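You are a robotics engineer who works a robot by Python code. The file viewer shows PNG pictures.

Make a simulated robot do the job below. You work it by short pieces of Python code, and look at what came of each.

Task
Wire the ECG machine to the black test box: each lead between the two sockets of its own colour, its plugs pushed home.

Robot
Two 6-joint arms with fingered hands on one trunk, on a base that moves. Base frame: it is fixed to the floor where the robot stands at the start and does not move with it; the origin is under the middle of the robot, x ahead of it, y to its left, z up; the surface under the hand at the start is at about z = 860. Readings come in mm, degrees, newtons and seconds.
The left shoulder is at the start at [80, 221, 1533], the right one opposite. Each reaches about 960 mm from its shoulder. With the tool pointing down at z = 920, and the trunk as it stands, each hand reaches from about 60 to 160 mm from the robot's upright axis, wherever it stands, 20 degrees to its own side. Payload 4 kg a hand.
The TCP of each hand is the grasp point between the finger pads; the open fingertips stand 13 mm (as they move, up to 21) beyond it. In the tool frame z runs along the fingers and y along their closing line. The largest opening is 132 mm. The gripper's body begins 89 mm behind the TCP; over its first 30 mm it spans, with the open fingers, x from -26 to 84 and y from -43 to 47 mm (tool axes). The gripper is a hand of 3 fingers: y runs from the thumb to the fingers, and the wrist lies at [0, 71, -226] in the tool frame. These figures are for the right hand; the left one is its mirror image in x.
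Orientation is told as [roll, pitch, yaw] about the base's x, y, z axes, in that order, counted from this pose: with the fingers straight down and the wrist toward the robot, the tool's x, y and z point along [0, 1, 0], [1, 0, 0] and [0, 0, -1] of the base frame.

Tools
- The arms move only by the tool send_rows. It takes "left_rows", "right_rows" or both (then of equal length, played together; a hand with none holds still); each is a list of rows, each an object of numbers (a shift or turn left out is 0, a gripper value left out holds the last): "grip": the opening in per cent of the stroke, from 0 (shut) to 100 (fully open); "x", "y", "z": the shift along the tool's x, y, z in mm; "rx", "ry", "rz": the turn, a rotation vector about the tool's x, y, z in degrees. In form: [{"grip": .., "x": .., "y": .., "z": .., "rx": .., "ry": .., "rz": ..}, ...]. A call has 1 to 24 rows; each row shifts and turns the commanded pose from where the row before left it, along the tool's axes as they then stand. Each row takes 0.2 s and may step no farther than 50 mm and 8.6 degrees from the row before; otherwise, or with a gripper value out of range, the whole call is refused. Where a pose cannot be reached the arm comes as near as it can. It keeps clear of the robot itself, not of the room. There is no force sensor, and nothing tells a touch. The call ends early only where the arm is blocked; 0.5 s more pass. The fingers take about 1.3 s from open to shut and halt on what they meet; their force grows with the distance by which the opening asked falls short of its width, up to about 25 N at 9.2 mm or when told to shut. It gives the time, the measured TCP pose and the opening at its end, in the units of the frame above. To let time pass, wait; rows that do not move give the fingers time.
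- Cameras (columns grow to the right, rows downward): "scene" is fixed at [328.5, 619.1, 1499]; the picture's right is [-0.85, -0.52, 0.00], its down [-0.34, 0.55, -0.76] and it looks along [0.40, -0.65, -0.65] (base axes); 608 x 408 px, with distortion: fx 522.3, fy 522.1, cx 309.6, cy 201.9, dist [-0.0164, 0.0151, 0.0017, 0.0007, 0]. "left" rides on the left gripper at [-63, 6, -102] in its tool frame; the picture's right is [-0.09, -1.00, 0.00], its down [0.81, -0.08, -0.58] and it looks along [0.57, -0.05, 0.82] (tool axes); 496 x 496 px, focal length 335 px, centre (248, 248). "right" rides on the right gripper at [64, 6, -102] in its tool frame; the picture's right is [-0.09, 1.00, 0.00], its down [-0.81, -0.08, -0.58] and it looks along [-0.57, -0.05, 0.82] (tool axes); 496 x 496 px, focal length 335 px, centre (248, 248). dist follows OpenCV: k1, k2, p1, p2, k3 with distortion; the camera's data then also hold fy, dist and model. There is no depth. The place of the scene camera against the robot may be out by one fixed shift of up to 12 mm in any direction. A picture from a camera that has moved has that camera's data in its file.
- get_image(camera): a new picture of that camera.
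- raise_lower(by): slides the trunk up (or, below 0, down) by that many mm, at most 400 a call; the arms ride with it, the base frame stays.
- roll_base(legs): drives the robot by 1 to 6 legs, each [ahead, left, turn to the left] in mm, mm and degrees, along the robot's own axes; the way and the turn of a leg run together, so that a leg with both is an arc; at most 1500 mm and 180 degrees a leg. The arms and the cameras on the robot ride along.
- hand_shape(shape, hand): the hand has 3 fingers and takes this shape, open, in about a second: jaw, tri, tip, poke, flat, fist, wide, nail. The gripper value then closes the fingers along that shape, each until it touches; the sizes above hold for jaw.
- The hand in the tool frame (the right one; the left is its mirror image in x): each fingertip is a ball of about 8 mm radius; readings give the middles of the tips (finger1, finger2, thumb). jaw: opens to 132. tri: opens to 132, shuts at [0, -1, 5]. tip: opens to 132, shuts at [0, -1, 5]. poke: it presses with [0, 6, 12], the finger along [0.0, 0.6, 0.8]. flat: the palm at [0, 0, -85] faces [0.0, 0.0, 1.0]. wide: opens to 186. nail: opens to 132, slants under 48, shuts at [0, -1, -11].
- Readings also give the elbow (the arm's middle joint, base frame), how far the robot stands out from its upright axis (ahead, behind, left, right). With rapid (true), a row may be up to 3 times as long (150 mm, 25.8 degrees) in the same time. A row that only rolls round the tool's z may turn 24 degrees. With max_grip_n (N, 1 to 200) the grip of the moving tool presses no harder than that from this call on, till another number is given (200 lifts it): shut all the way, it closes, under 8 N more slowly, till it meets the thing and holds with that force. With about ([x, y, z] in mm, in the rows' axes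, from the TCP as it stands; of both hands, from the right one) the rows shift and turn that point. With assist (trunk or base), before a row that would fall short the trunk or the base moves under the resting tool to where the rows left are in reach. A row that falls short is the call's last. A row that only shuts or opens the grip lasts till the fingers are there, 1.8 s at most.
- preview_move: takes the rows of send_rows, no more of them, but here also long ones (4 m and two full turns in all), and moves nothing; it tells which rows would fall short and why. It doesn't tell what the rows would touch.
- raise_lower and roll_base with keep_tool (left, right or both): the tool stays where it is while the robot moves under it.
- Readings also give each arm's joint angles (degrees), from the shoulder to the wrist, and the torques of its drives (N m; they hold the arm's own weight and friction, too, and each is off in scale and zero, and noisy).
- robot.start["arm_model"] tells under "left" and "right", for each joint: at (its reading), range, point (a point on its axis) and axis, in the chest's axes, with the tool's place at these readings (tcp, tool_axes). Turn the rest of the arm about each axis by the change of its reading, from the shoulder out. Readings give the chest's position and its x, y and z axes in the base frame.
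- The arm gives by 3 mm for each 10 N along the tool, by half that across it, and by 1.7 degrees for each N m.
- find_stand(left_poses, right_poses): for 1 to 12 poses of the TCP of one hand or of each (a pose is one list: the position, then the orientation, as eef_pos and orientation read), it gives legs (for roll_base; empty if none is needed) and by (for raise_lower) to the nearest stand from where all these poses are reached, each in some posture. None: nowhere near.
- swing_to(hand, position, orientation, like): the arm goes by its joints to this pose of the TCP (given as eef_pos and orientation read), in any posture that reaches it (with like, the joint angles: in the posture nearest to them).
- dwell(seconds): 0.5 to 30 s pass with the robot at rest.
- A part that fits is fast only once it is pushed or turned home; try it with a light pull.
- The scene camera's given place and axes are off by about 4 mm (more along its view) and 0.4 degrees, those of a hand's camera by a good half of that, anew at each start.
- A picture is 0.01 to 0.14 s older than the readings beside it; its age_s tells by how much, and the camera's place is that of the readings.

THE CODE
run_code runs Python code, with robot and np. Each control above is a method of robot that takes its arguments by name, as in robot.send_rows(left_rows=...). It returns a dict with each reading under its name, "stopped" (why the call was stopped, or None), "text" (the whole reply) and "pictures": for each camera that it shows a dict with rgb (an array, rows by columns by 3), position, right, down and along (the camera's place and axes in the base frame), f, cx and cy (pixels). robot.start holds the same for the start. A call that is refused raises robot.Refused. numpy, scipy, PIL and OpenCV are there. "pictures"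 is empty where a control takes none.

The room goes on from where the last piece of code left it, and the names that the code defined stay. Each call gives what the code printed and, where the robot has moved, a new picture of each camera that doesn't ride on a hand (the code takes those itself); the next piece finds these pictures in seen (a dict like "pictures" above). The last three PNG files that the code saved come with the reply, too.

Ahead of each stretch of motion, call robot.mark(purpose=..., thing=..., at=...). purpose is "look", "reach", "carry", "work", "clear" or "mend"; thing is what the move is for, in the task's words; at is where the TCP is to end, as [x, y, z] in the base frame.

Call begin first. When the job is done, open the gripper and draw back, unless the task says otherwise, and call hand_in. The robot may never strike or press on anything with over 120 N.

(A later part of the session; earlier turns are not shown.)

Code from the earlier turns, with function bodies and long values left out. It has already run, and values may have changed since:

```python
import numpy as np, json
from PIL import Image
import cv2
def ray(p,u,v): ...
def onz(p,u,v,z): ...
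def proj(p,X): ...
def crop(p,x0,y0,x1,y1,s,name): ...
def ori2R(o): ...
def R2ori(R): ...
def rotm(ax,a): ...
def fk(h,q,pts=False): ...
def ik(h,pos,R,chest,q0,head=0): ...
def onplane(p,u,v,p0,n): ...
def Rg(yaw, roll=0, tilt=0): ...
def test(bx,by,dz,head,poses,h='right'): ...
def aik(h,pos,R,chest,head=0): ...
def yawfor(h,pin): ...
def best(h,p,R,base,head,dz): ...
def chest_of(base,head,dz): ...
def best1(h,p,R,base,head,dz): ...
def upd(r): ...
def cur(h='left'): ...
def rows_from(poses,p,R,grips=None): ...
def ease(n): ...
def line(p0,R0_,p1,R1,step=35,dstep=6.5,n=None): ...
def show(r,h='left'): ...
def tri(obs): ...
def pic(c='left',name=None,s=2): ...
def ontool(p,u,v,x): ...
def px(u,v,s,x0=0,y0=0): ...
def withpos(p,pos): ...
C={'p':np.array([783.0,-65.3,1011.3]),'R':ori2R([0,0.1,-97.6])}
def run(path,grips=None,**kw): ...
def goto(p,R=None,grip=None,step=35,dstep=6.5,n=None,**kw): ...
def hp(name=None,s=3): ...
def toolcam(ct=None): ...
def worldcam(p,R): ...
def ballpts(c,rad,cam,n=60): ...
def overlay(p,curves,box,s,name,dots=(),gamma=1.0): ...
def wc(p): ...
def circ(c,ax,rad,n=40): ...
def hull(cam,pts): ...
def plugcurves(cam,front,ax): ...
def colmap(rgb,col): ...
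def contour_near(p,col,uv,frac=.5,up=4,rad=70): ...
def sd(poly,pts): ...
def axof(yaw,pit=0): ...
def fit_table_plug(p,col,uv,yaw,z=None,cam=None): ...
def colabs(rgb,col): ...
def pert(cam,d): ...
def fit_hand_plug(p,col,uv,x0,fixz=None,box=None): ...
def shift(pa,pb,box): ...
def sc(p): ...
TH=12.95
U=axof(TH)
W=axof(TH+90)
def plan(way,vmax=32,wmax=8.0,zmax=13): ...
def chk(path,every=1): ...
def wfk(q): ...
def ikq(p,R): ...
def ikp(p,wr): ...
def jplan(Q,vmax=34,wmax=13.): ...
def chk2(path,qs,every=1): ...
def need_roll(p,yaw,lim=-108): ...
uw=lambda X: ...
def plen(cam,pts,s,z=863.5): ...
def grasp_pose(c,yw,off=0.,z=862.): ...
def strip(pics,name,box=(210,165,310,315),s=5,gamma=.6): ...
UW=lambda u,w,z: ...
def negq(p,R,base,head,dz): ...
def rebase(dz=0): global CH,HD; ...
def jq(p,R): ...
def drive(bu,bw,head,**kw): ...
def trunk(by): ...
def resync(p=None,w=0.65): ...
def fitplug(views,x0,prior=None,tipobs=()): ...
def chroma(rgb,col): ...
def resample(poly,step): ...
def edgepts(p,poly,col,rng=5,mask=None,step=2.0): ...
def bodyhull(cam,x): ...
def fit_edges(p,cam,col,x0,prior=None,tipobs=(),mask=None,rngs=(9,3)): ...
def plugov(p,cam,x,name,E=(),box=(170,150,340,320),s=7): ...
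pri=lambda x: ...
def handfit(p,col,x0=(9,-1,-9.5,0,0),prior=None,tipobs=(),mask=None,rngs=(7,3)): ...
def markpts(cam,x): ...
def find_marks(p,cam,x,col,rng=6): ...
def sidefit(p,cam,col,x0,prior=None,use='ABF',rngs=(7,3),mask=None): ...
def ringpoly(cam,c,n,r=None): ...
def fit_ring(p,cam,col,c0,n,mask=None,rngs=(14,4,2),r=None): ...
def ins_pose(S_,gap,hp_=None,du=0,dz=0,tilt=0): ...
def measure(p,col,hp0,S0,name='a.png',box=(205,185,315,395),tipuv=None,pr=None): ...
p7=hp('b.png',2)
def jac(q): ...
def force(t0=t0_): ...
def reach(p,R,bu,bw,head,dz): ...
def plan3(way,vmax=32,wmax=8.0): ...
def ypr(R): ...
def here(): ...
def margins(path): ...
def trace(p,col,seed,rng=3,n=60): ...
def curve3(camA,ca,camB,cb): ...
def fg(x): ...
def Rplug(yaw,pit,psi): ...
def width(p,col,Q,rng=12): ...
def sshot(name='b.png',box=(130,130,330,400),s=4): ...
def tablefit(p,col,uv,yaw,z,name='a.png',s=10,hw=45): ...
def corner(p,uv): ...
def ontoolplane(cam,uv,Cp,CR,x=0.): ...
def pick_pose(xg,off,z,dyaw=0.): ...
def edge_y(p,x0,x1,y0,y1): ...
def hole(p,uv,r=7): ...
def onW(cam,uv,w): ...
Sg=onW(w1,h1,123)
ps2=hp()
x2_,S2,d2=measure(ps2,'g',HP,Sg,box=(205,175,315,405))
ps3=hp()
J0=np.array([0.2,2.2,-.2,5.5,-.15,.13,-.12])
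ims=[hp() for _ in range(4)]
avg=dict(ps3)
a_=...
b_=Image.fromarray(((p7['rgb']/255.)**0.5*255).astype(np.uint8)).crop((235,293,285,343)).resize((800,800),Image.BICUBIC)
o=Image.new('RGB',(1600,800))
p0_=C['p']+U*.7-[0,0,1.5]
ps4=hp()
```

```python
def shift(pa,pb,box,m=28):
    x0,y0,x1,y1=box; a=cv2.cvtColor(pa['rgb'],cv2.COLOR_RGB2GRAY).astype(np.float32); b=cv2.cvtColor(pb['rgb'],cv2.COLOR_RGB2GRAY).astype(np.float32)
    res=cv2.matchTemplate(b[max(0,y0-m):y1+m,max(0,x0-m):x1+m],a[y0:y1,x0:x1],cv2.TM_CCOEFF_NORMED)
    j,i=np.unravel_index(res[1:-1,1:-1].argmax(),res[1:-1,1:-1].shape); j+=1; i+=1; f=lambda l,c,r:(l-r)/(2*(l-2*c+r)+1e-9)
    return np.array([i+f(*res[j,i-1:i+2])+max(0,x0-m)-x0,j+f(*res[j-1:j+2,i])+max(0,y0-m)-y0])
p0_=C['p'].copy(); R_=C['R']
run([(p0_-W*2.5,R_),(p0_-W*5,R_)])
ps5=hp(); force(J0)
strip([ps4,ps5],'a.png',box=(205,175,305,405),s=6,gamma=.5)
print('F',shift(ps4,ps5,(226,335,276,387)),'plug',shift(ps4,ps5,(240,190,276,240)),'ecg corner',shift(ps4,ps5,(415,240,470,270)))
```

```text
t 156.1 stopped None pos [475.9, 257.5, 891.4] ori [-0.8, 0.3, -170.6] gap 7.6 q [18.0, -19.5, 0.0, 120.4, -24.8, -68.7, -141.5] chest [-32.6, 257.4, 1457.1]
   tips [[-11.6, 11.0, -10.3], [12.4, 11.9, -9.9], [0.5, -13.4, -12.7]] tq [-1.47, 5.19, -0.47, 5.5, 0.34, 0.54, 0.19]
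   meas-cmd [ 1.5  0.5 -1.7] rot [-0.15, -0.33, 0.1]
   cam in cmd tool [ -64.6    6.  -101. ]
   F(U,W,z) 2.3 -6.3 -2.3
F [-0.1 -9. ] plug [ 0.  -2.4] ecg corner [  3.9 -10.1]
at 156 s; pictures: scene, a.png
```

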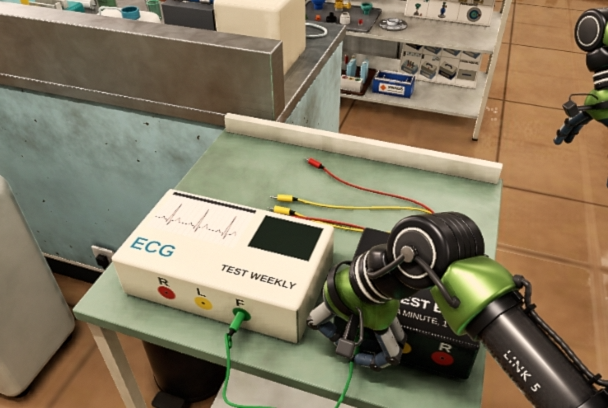

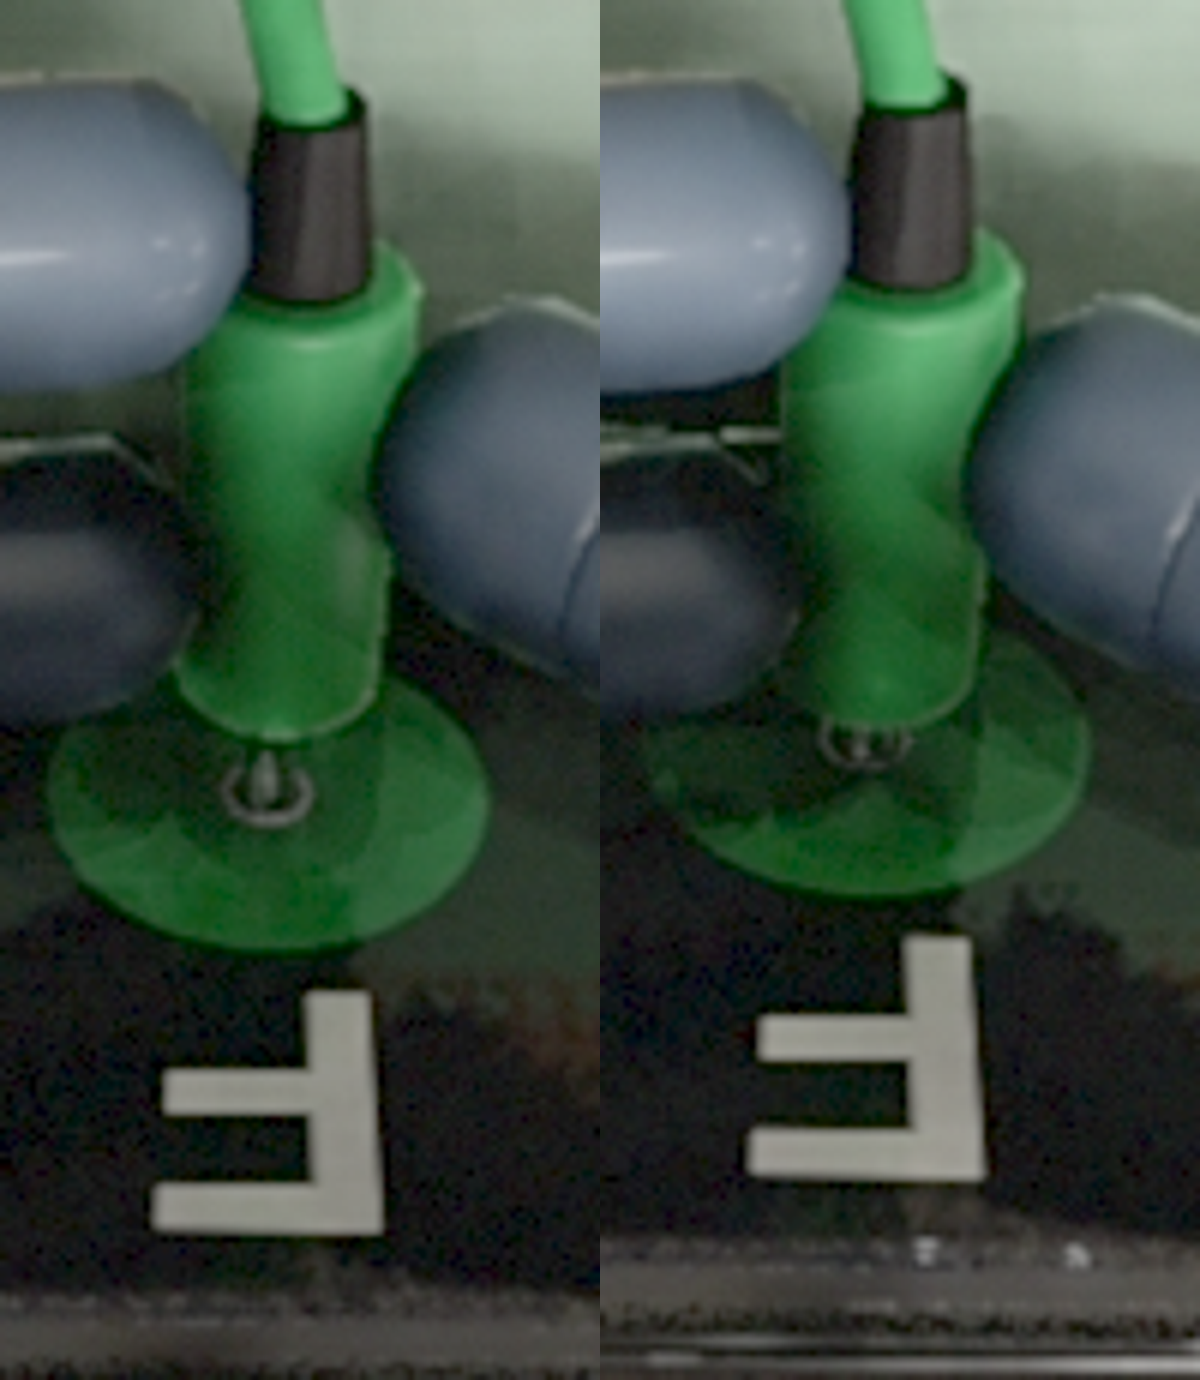

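```python
p0_=C['p'].copy(); R_=C['R']; dn=np.array([0,0,-.7])
robot.mark(purpose='work',thing='green plug: press home in the test box green socket',at=[float(v) for v in p0_-W*1])
run([(p0_+W*1,R_),(p0_+W*1.5,R_),(p0_+W*5+dn*.5,R_),(p0_+W*8+dn,R_)],[13,13,13,13])
ps6=hp('b.png',2)
x6_,S6_,d6_=measure(ps6,'g',np.array([10,-1.5,-10,-3,0]),Sg,box=(205,175,315,405))
```

```text
t 157.4 stopped None pos [473.4, 264.3, 891.9] ori [-0.8, 0.3, -170.7] gap 17.4 q [19.3, -20.4, 0.0, 121.1, -24.0, -67.9, -142.7] chest [-30.9, 256.3, 1457.5]
   tips [[-12.6, 17.2, -9.6], [12.3, 17.2, -10.0], [0.2, -17.6, -12.3]] tq [0.65, 2.34, -0.57, 5.55, -0.1, 0.07, -0.16]
   meas-cmd [ 0.8 -0.4 -0.5] rot [-0.15, -0.33, 0.0]
   cam in cmd tool [ -63.6    6.6 -100.5]
plug [  9.   -1.5 -10.6  -2.5   0.1] [0. 0.] ring [ 26.7  -2.  -12.2] 0.1 33 world (520.2, 125.1) 904.2 
 hole-tip: dU -0.0 dW 10.2 dz 1.9
at 157 s; pictures: scene, b.png, a.png
```

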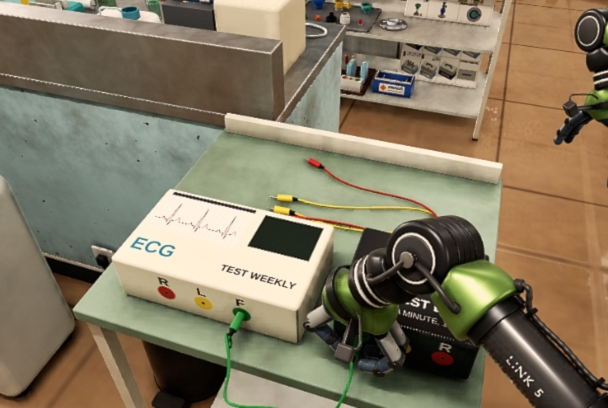

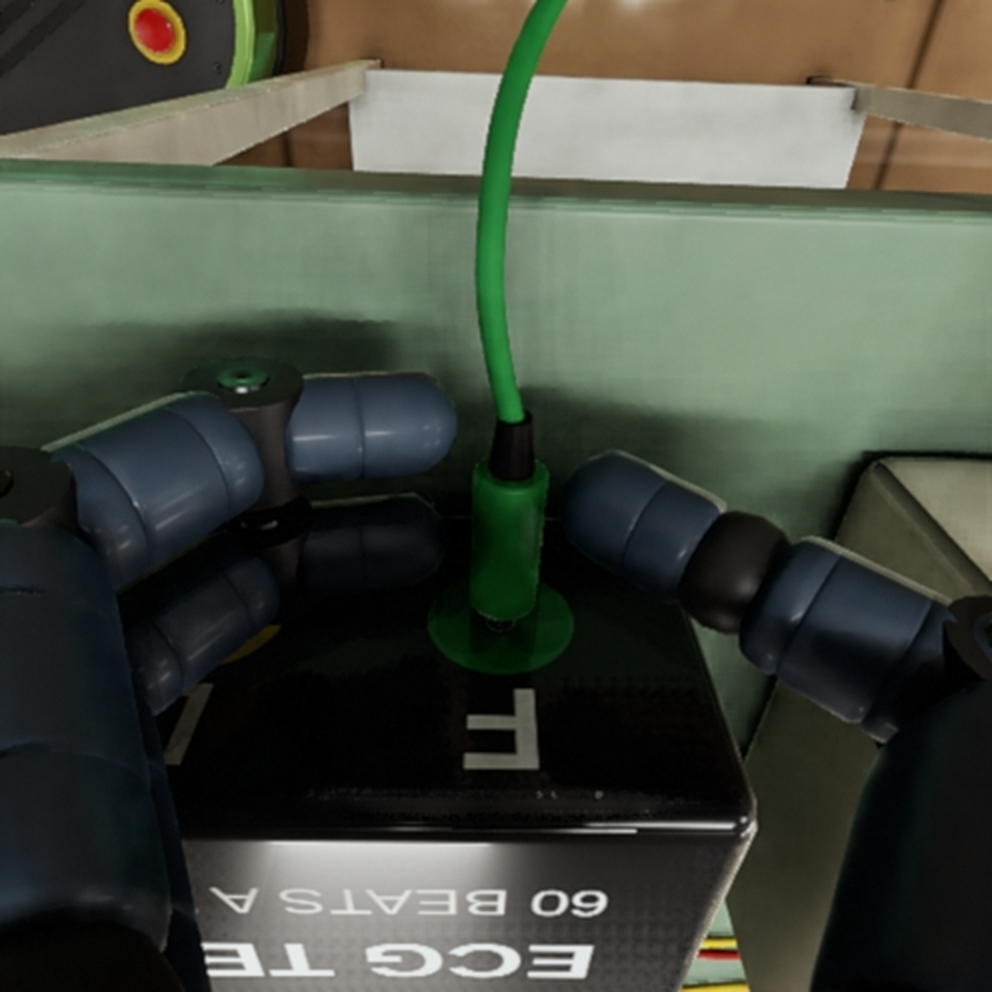

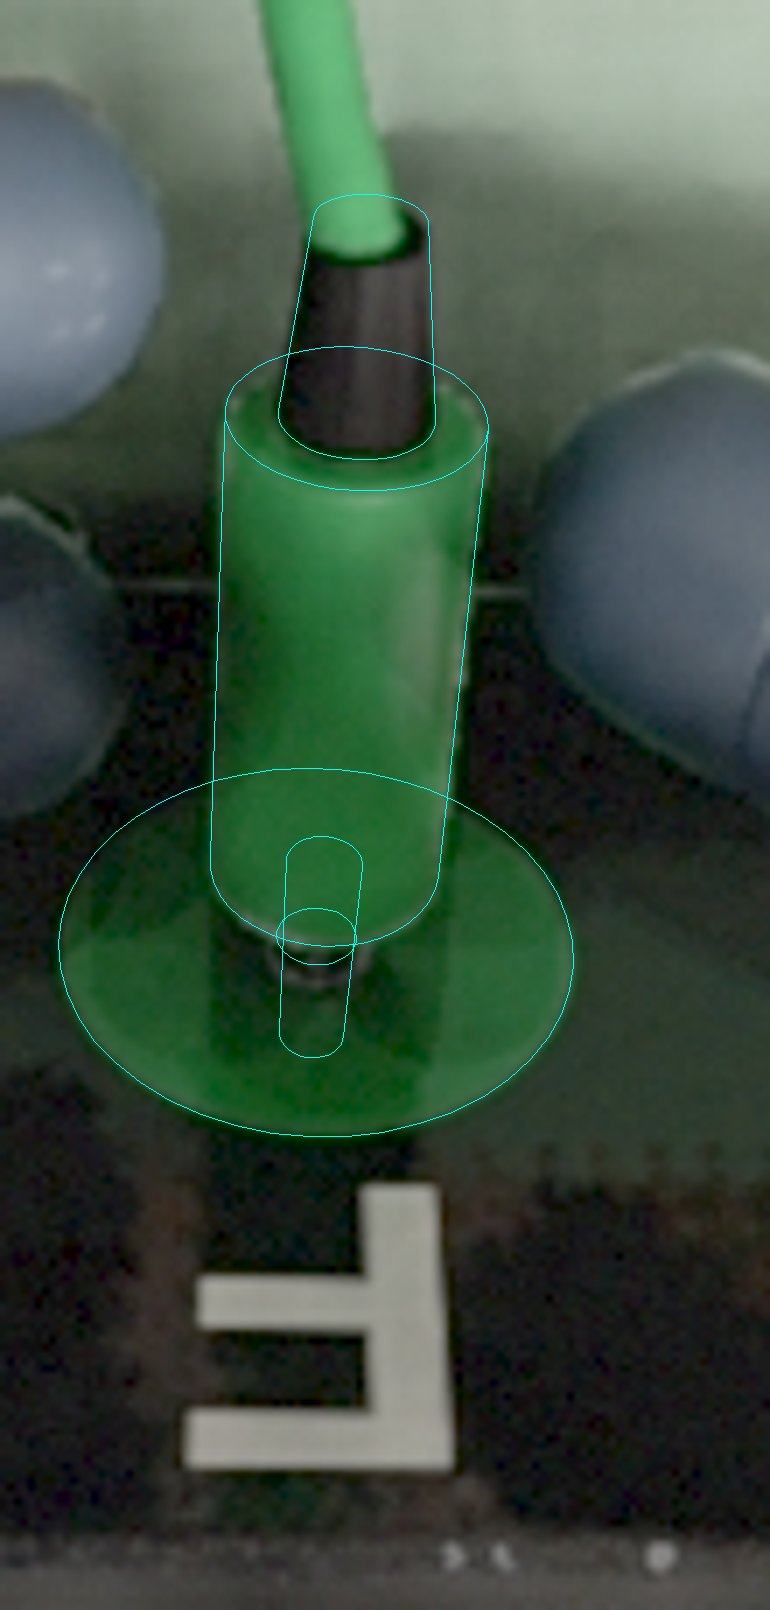

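```python
def regrip_pose(x,dyaw,want=(10,-1.8,-11)):
    """hand pose that puts the plug (now at x in the tool) at 'want', hand turned by dyaw"""
    X=C['p']+C['R']@x[:3]; R=rotm([0,0,1],dyaw)@C['R']; return X-R@np.array(want,float),R
p0_,R_=regrip_pose(x6_,-3,(10,-2,-10.8)); print(p0_-C['p'])
run([(p0_,R_),(p0_,R_)],[13,0],max_grip_n=25)
pt0=hp()
run([(p0_-W*d,R_) for d in (3,6,9,11.5,13.5,15,15)])
pt1=hp('b.png',2); force(J0)
strip([ps6,pt0,pt1],'a.png',box=(205,175,305,405),s=5,gamma=.5)
print('F',shift(pt0,pt1,(228,340,276,390)),'plug',shift(pt0,pt1,(243,205,278,250)),'ecg corner',shift(pt0,pt1,(415,215,470,260)))
```

```text
[-0.2  1.1 -0.2]
t 158.8 stopped None pos [473.0, 264.8, 891.7] ori [-0.7, 0.2, -173.6] gap 5.9 q [20.3, -20.8, 0.0, 121.3, -21.9, -66.3, -146.5] chest [-31.2, 256.5, 1457.5]
   tips [[-12.3, 8.0, -9.1], [11.6, 11.5, -12.1], [-0.2, -14.4, -12.8]] tq [-0.22, 3.02, -1.02, 4.56, -0.02, 0.16, -0.06]
   meas-cmd [ 0.6 -1.  -0.5] rot [-0.28, -0.23, 0.1]
   cam in cmd tool [ -64.4    6.8 -101.3]
t 160.3 stopped None pos [474.9, 258.9, 891.7] ori [-1.0, 0.1, -173.5] gap 5.6 q [18.2, -19.5, 0.0, 120.3, -23.3, -67.6, -144.7] chest [-33.7, 259.6, 1457.2]
   tips [[-12.0, 9.0, -10.1], [12.2, 9.6, -12.2], [0.3, -12.4, -14.0]] tq [-6.44, 10.63, 0.13, 6.1, 2.92, 1.8, 1.21]
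   meas-cmd [-0.9  7.7 -0.5] rot [0.01, -0.1, 0.2]
   cam in cmd tool [ -71.1    7.8 -101.2]
   F(U,W,z) 2.0 -22.7 -5.0
F [ -1.9 -14. ] plug [ 5.5 20.6] ecg corner [  5.1 -14.3]
at 160 s; pictures: scene, b.png, a.png
```

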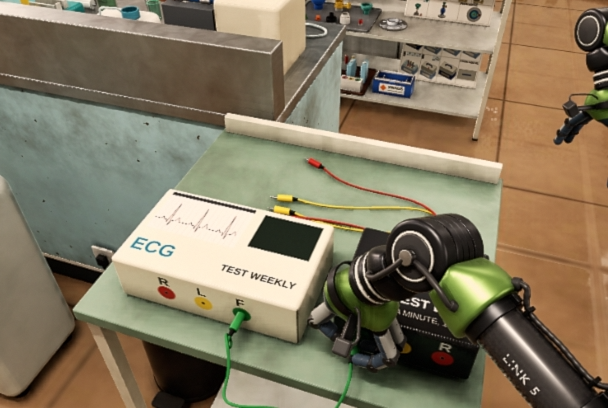

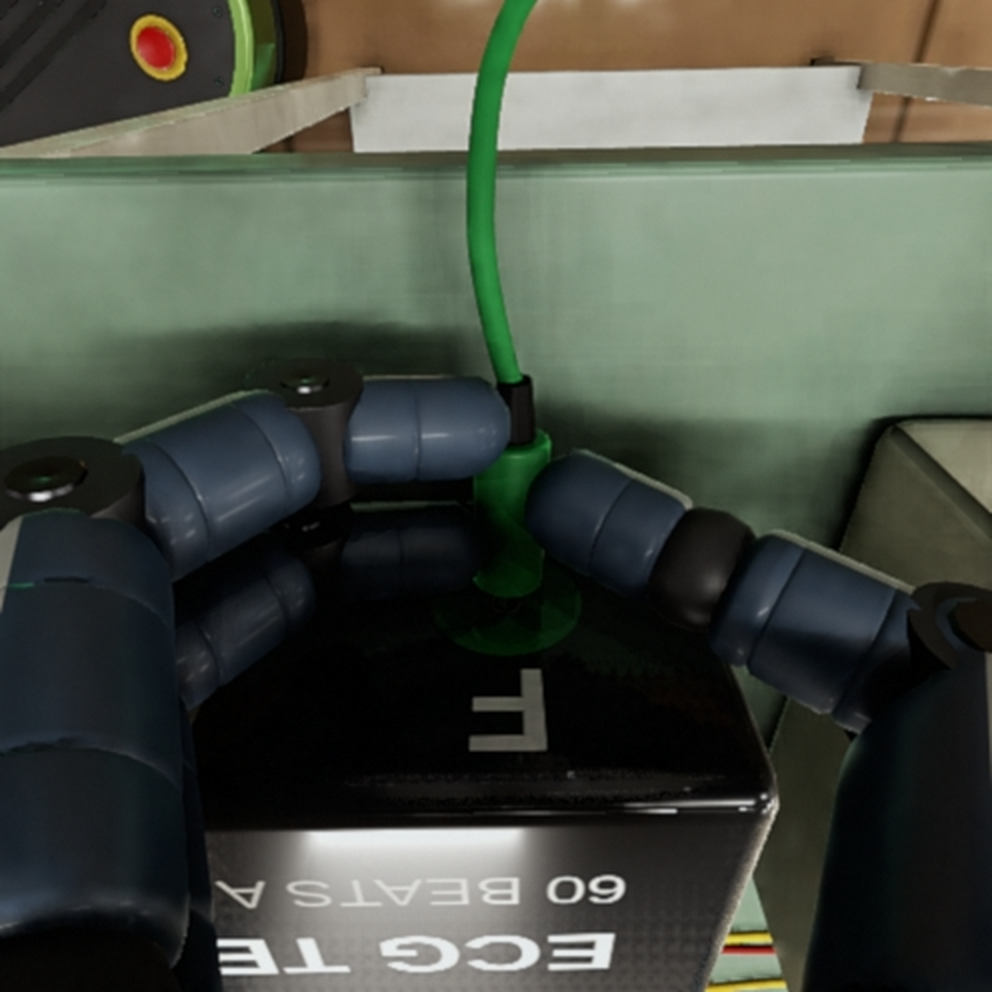

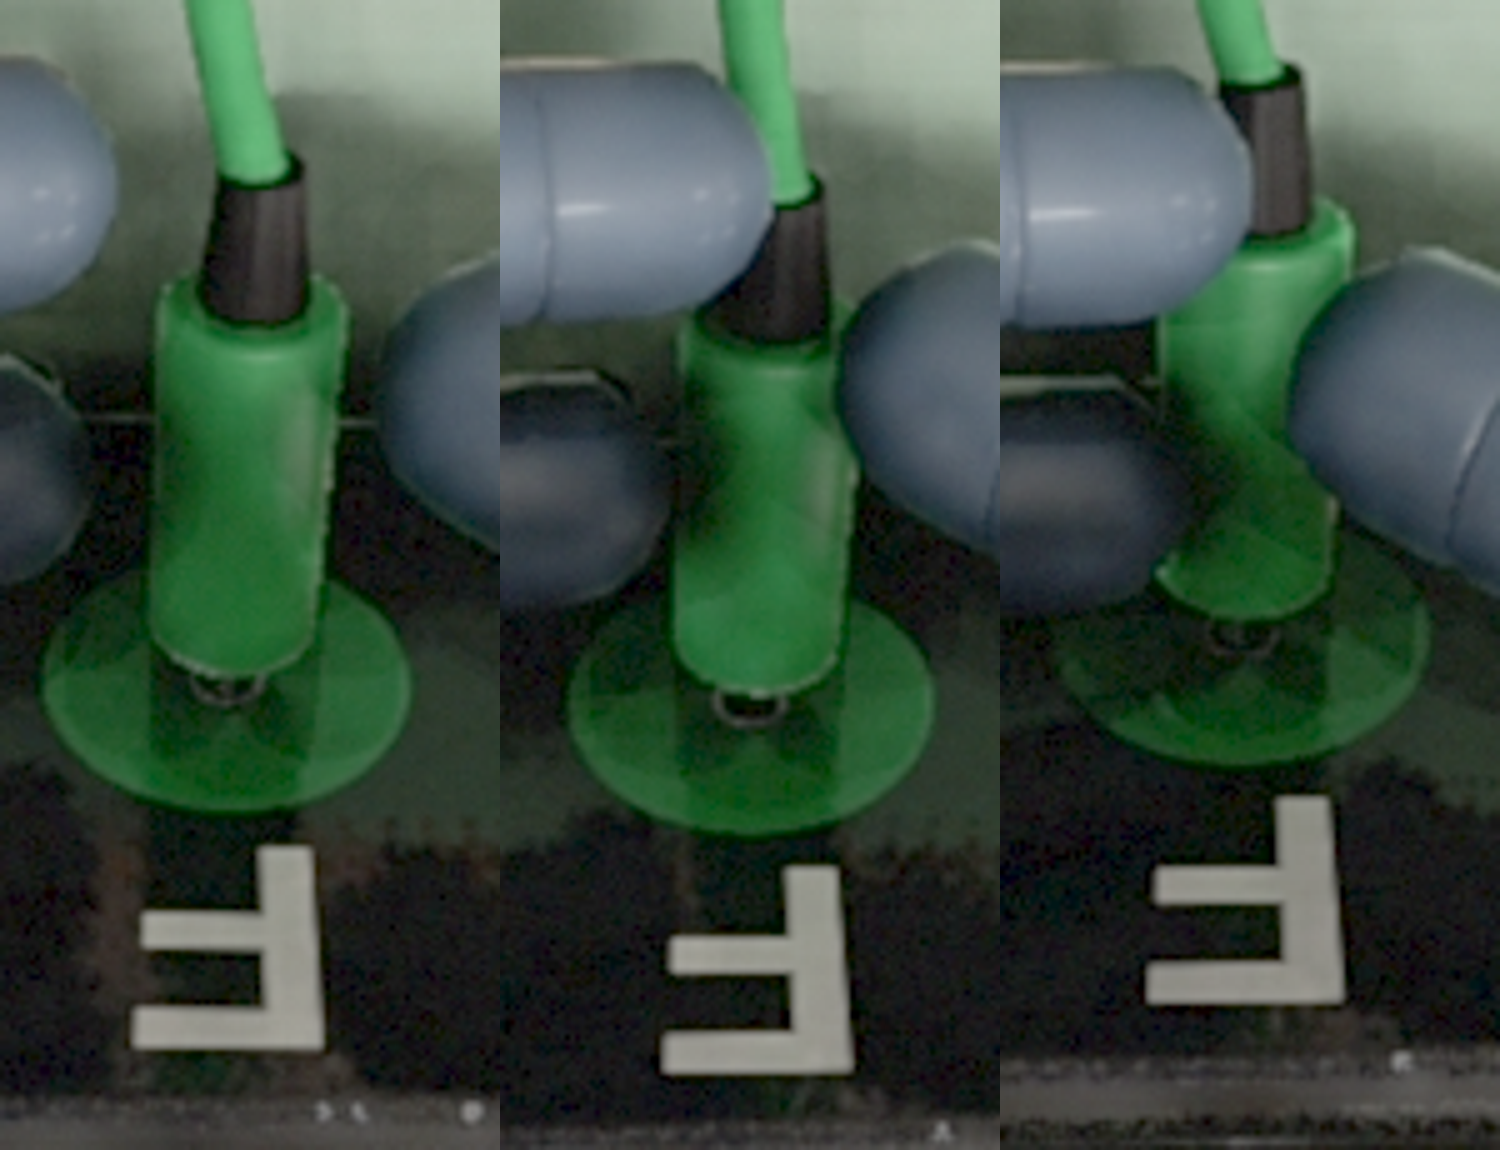

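```python
Xg2=ps6['C'][0]+ps6['C'][1]@x6_[:3]
Rn=Rg(TH-180-12); pn=Xg2-Rn@np.array([17.5,-3.5,-12.5]); print(uw(pn),pn[2],uw(C['p']),jq(pn,Rn))
robot.mark(purpose='mend',thing='green plug: new grip behind its shoulder',at=[float(v) for v in pn])
p0_,R_=C['p'].copy(),C['R']
path=[(p0_+W*4,R_),(p0_+W*7.5,R_)]+line(p0_+W*7.5,R_,pn,Rn,35,6.5,3)
run(path,[14]*len(path))
pt2=hp('b.png',2)
x7_,S7_,d7_=measure(pt2,'g',np.array([17.5,-3.5,-12.5,-12,0]),Sg,box=(215,195,325,425))
```

```text
(521.0, 160.7) 890.3611108226766 (520.0, 138.2) (array([  23.8,  -21.2,    0. ,  121.6,  -16.1,  -63.4, -155. ]), np.float64(16.981601149704005))
t 161.7 stopped None pos [472.3, 272.6, 889.2] ori [0.2, 0.6, -179.0] gap 17.9 q [23.7, -22.3, 0.0, 121.9, -15.9, -61.9, -155.1] chest [-32.6, 256.8, 1456.7]
   tips [[-11.9, 17.2, -10.9], [11.4, 17.1, -9.4], [0.0, -17.8, -11.7]] tq [0.27, 0.94, -0.32, 5.09, 0.04, 0.13, -0.11]
   meas-cmd [ 0.6 -0.8 -1.2] rot [-0.19, -0.6, 0.05]
   cam in cmd tool [ -62.1    7.5 -100.7]
plug [ 16.9  -4.5 -12.6 -10.2   0.2] [-0.  0.] ring [ 35.   -7.9 -13.4] 0.14 38 world (521.4, 124.8) 903.8 
 hole-tip: dU 0.4 dW 9.5 dz 0.9
at 162 s; pictures: scene, b.png, a.png
```

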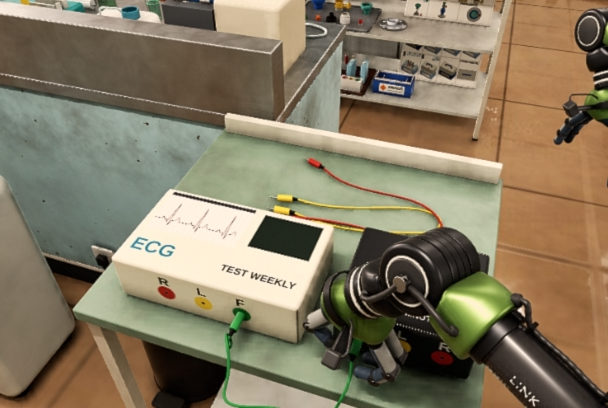

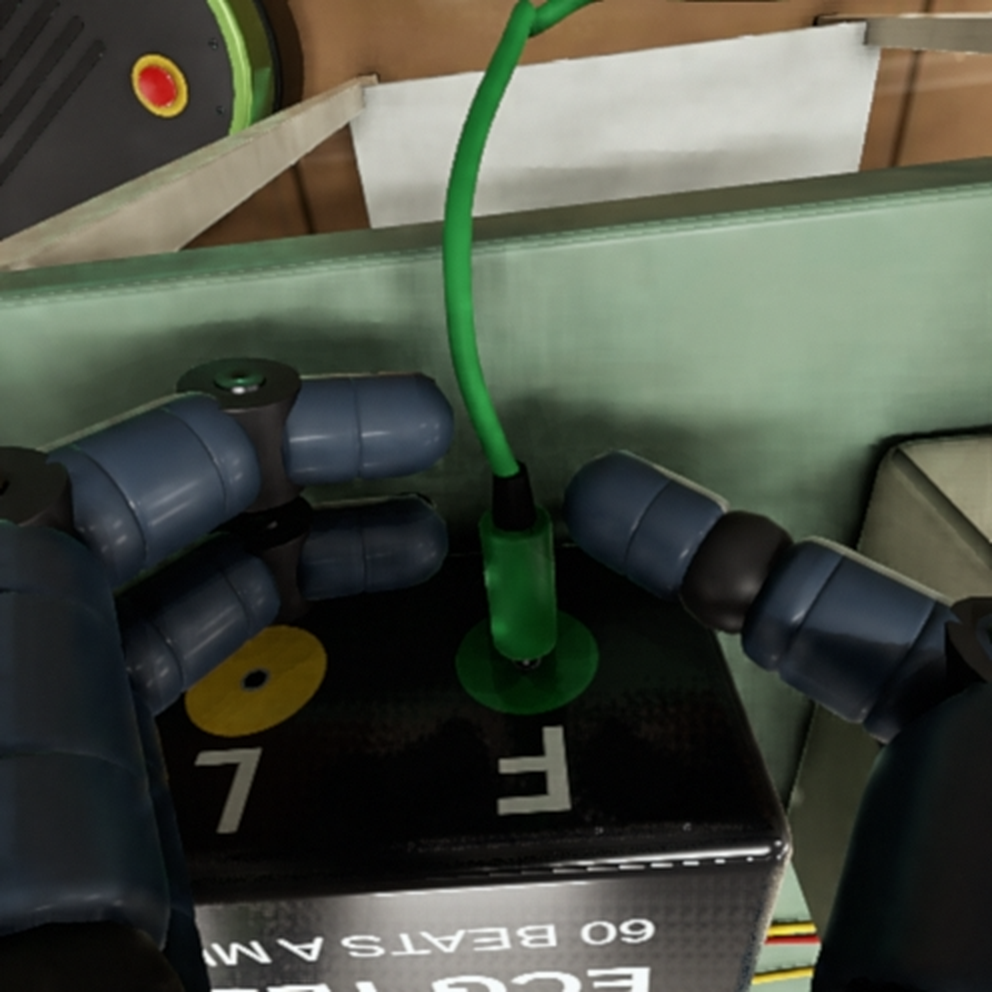

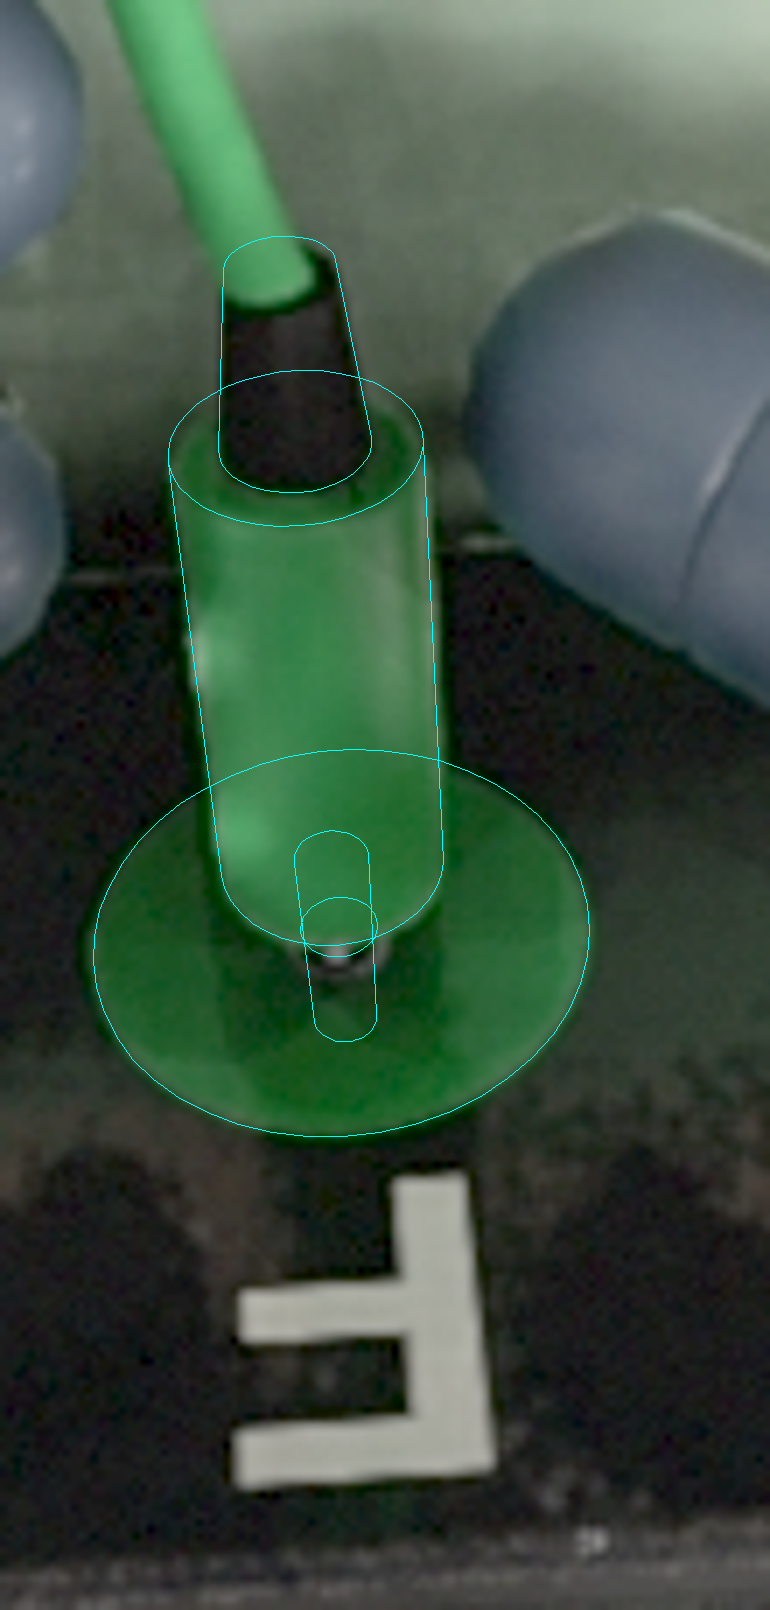

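```python
p0_,R_=regrip_pose(x7_,0,(18.6,-3.7,-12.6)); print(p0_-C['p'])
robot.mark(purpose='work',thing='green plug: press home in the test box green socket',at=[float(v) for v in p0_-W*5])
run([(p0_,R_),(p0_,R_)],[14,0],max_grip_n=25)
pt3=hp('b.png',2); force(J0)
strip([pt2,pt3],'a.png',box=(205,185,315,415),s=5,gamma=.5)
```

```text
[ 0.8  1.7 -0. ]
t 163.1 stopped None pos [473.3, 273.9, 890.5] ori [0.2, 0.6, -179.0] gap 2.2 q [24.2, -22.3, 0.0, 121.8, -15.6, -61.7, -155.5] chest [-32.8, 257.1, 1456.7]
   tips [[-11.4, 6.7, -9.3], [11.9, 10.1, -9.9], [-0.2, -13.2, -11.2]] tq [0.19, 1.74, -0.35, 5.1, 0.15, 0.35, 0.05]
   meas-cmd [ 0.8 -1.2  0.1] rot [-0.19, -0.6, 0.05]
   cam in cmd tool [-62.8   7.5 -99.4]
   F(U,W,z) -0.3 -0.5 -1.1
at 163 s; pictures: scene, b.png, a.png
```

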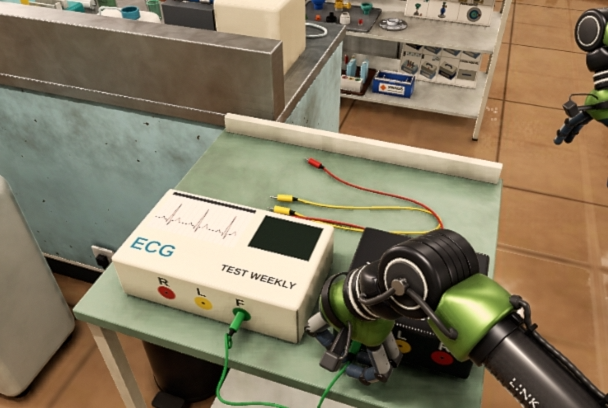

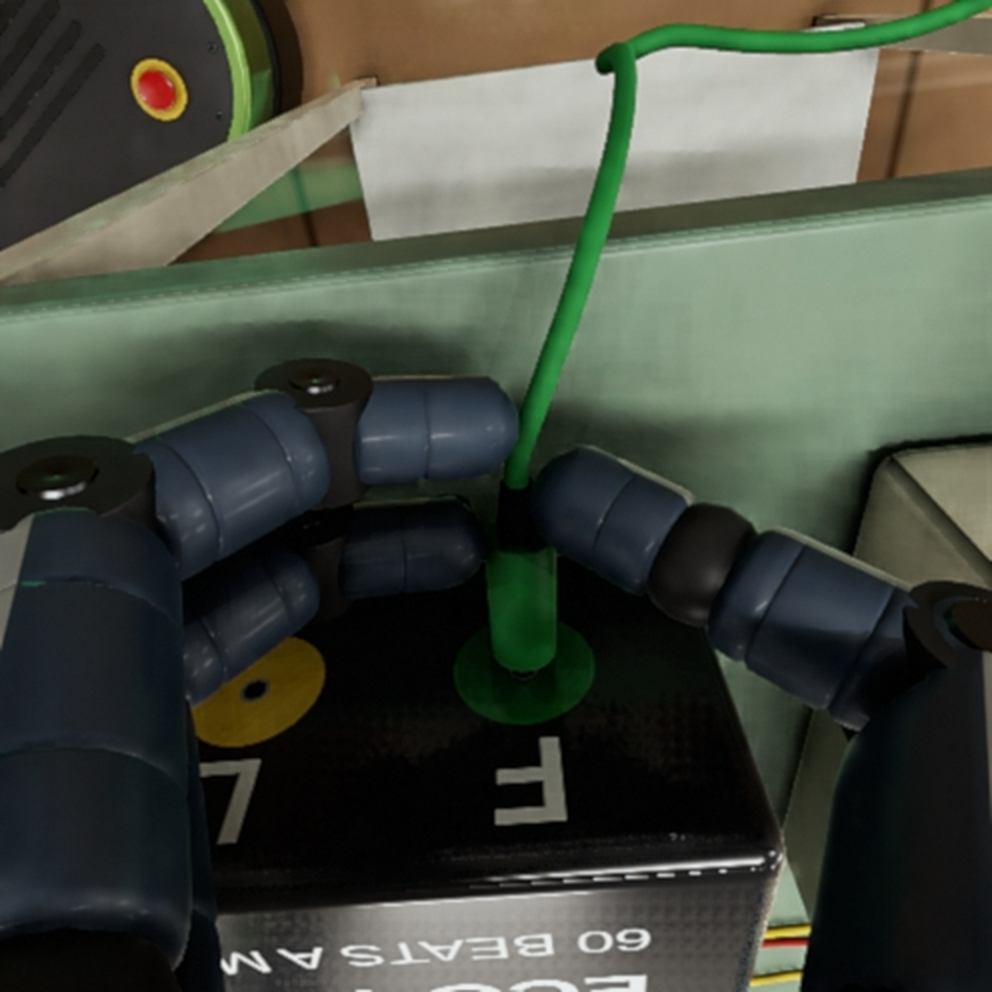

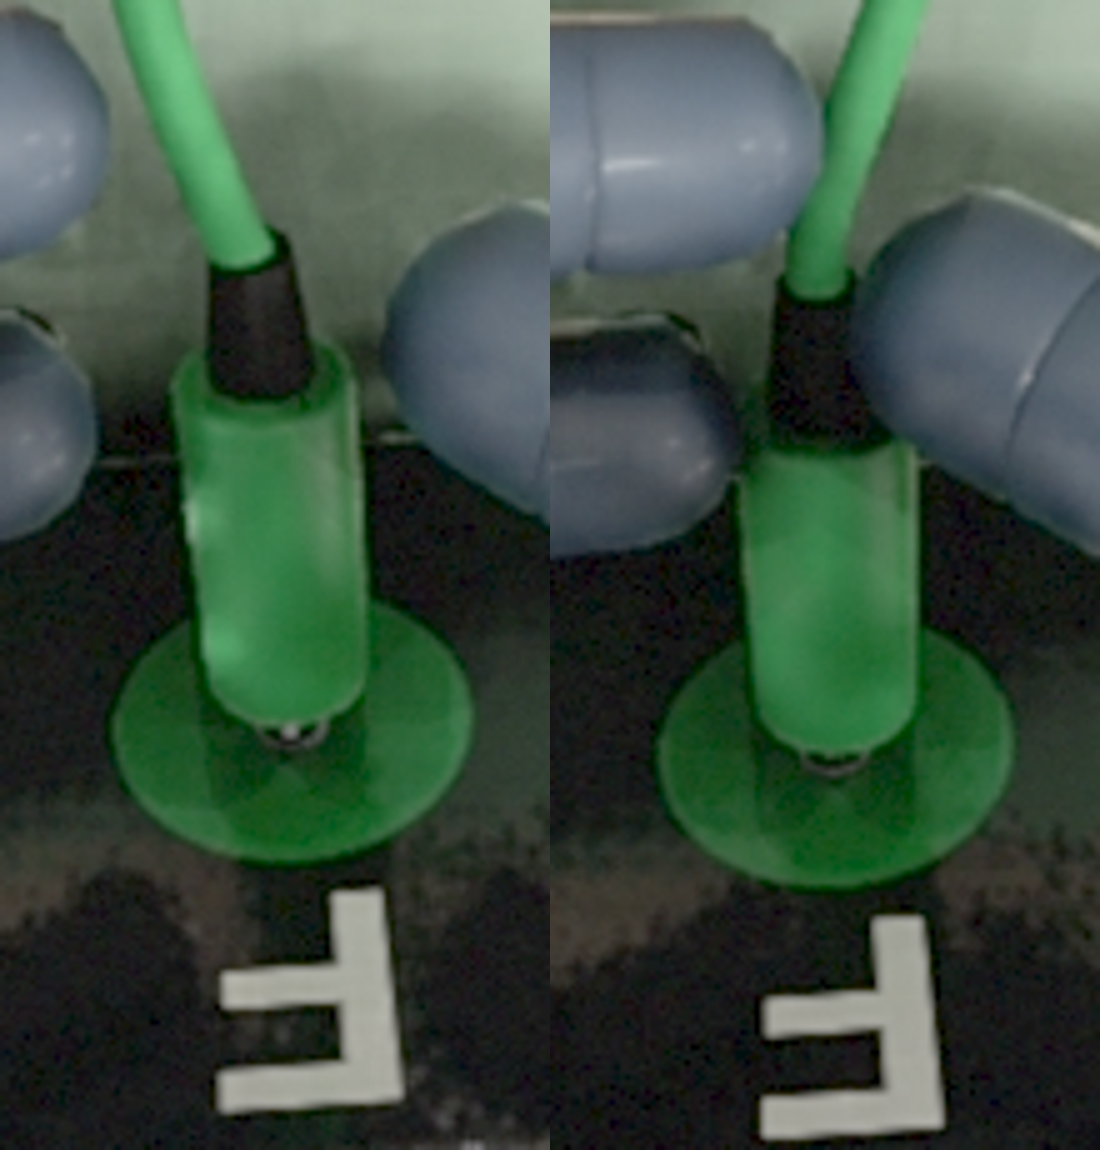

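```python
p0_=C['p'].copy(); R_=C['R']
run([(p0_-W*d,R_) for d in (3,6,8.5,10.5,12,12)])
pt4=hp('b.png',2); force(J0)
strip([pt3,pt4],'a.png',box=(205,185,315,415),s=5,gamma=.5)
print('F',shift(pt3,pt4,(243,363,290,418)))
```

```text
t 164.9 stopped None pos [474.9, 265.6, 889.8] ori [0.2, 0.5, -179.0] gap 0.3 q [22.3, -21.4, 0.0, 121.3, -16.8, -62.7, -153.7] chest [-32.8, 258.5, 1457.4]
   tips [[-12.0, 2.2, -11.9], [11.1, 9.5, -10.4], [0.2, -8.3, -15.5]] tq [-3.65, 7.01, 0.13, 5.94, 1.39, 1.03, 0.51]
   meas-cmd [-0.3  2.2 -0.6] rot [-0.19, -0.5, 0.05]
   cam in cmd tool [ -68.5    7.4 -101.7]
   F(U,W,z) 1.9 -12.9 -2.8
F [ -2.  -14.1]
at 165 s; pictures: scene, b.png, a.png
```

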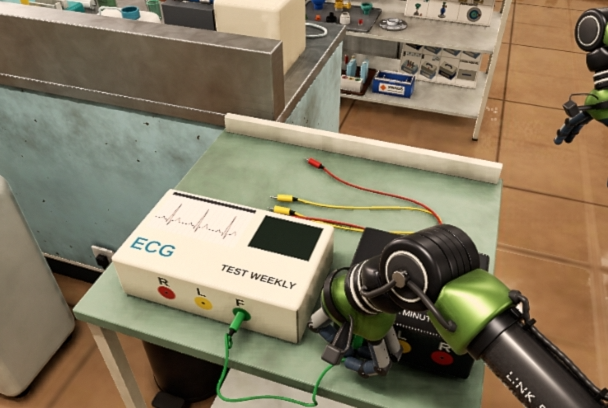

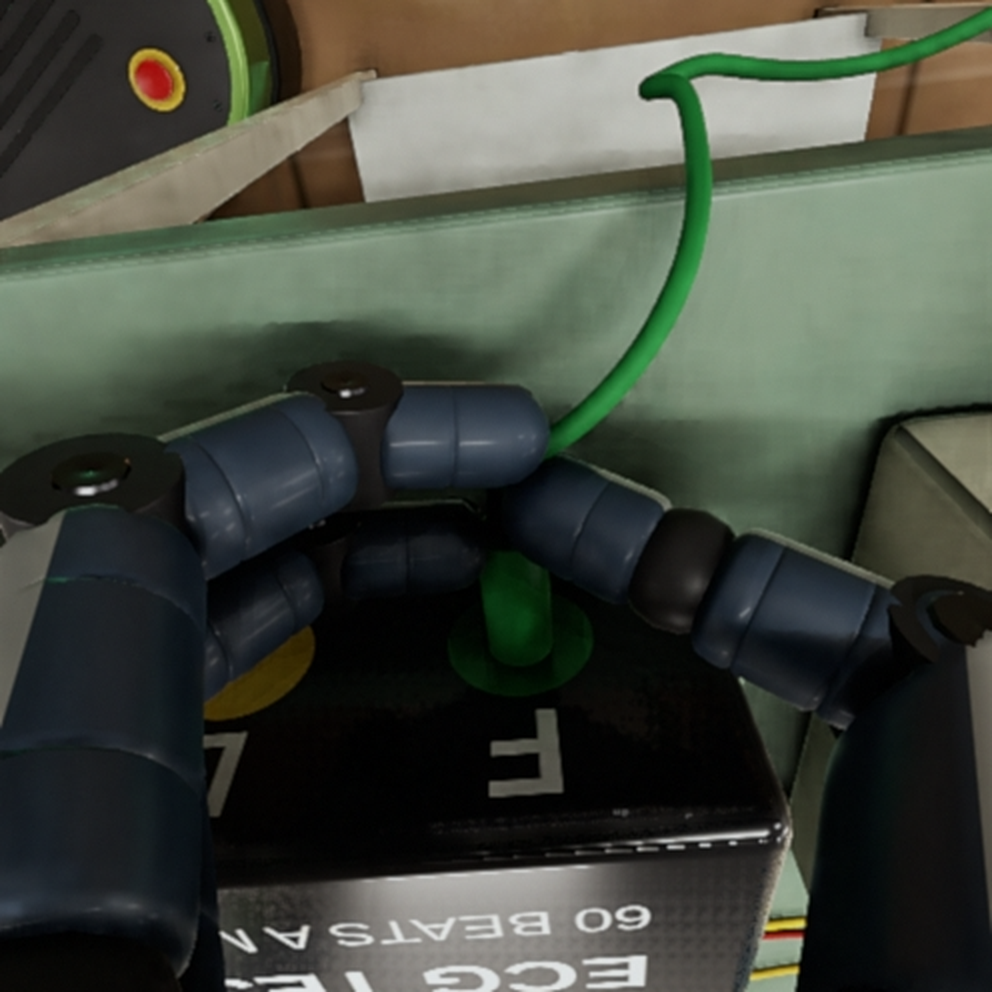

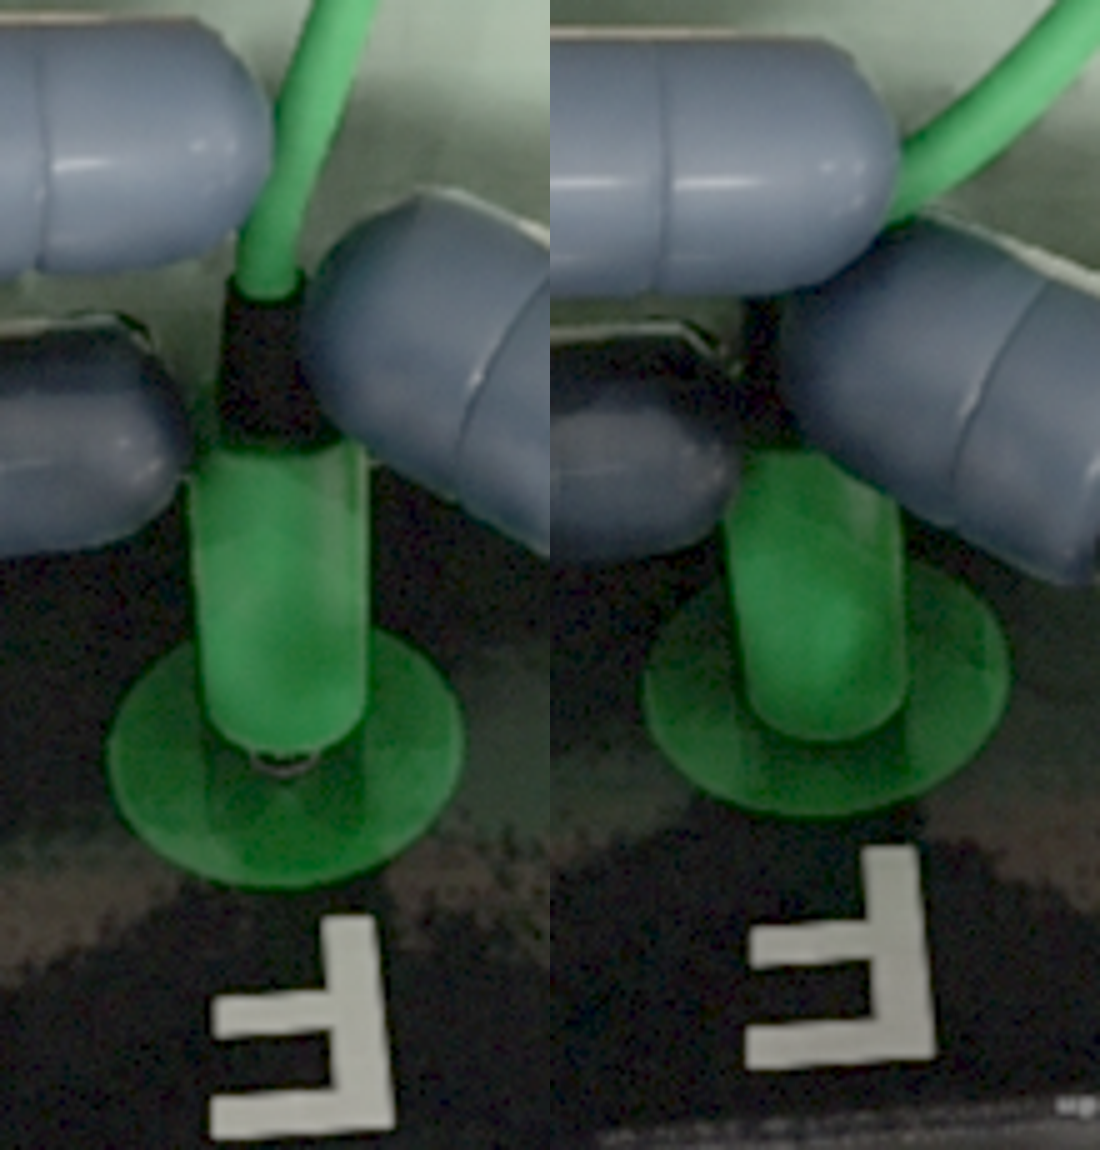

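```python
p0_=C['p'].copy(); R_=C['R']
robot.mark(purpose='work',thing='green plug: light pull to check it holds',at=[float(v) for v in p0_+W*8.5])
run([(p0_+W*d,R_) for d in (3.5,6.5,8.5)])
pt5=hp(); force(J0)
strip([pt4,pt5],'a.png',box=(205,185,315,415),s=5,gamma=.5)
print('F',shift(pt4,pt5,(243,350,290,403)))
```

```text
t 166.1 stopped None pos [474.5, 268.4, 889.8] ori [0.3, 0.7, -179.1] gap 0.2 q [23.3, -21.9, 0.0, 121.8, -16.1, -62.1, -154.6] chest [-33.1, 254.6, 1456.9]
   tips [[-12.0, 2.2, -11.9], [11.1, 9.5, -10.4], [-0.6, -7.6, -15.3]] tq [1.52, 0.03, -1.29, 5.36, -1.25, -0.4, -0.29]
   meas-cmd [ 1.2 -3.3 -0.6] rot [-0.29, -0.7, -0.05]
   cam in cmd tool [ -61.4    6.7 -100.6]
   F(U,W,z) -1.4 5.7 1.6
F [ 0.2 -0.3]
at 166 s; pictures: scene, a.png
```

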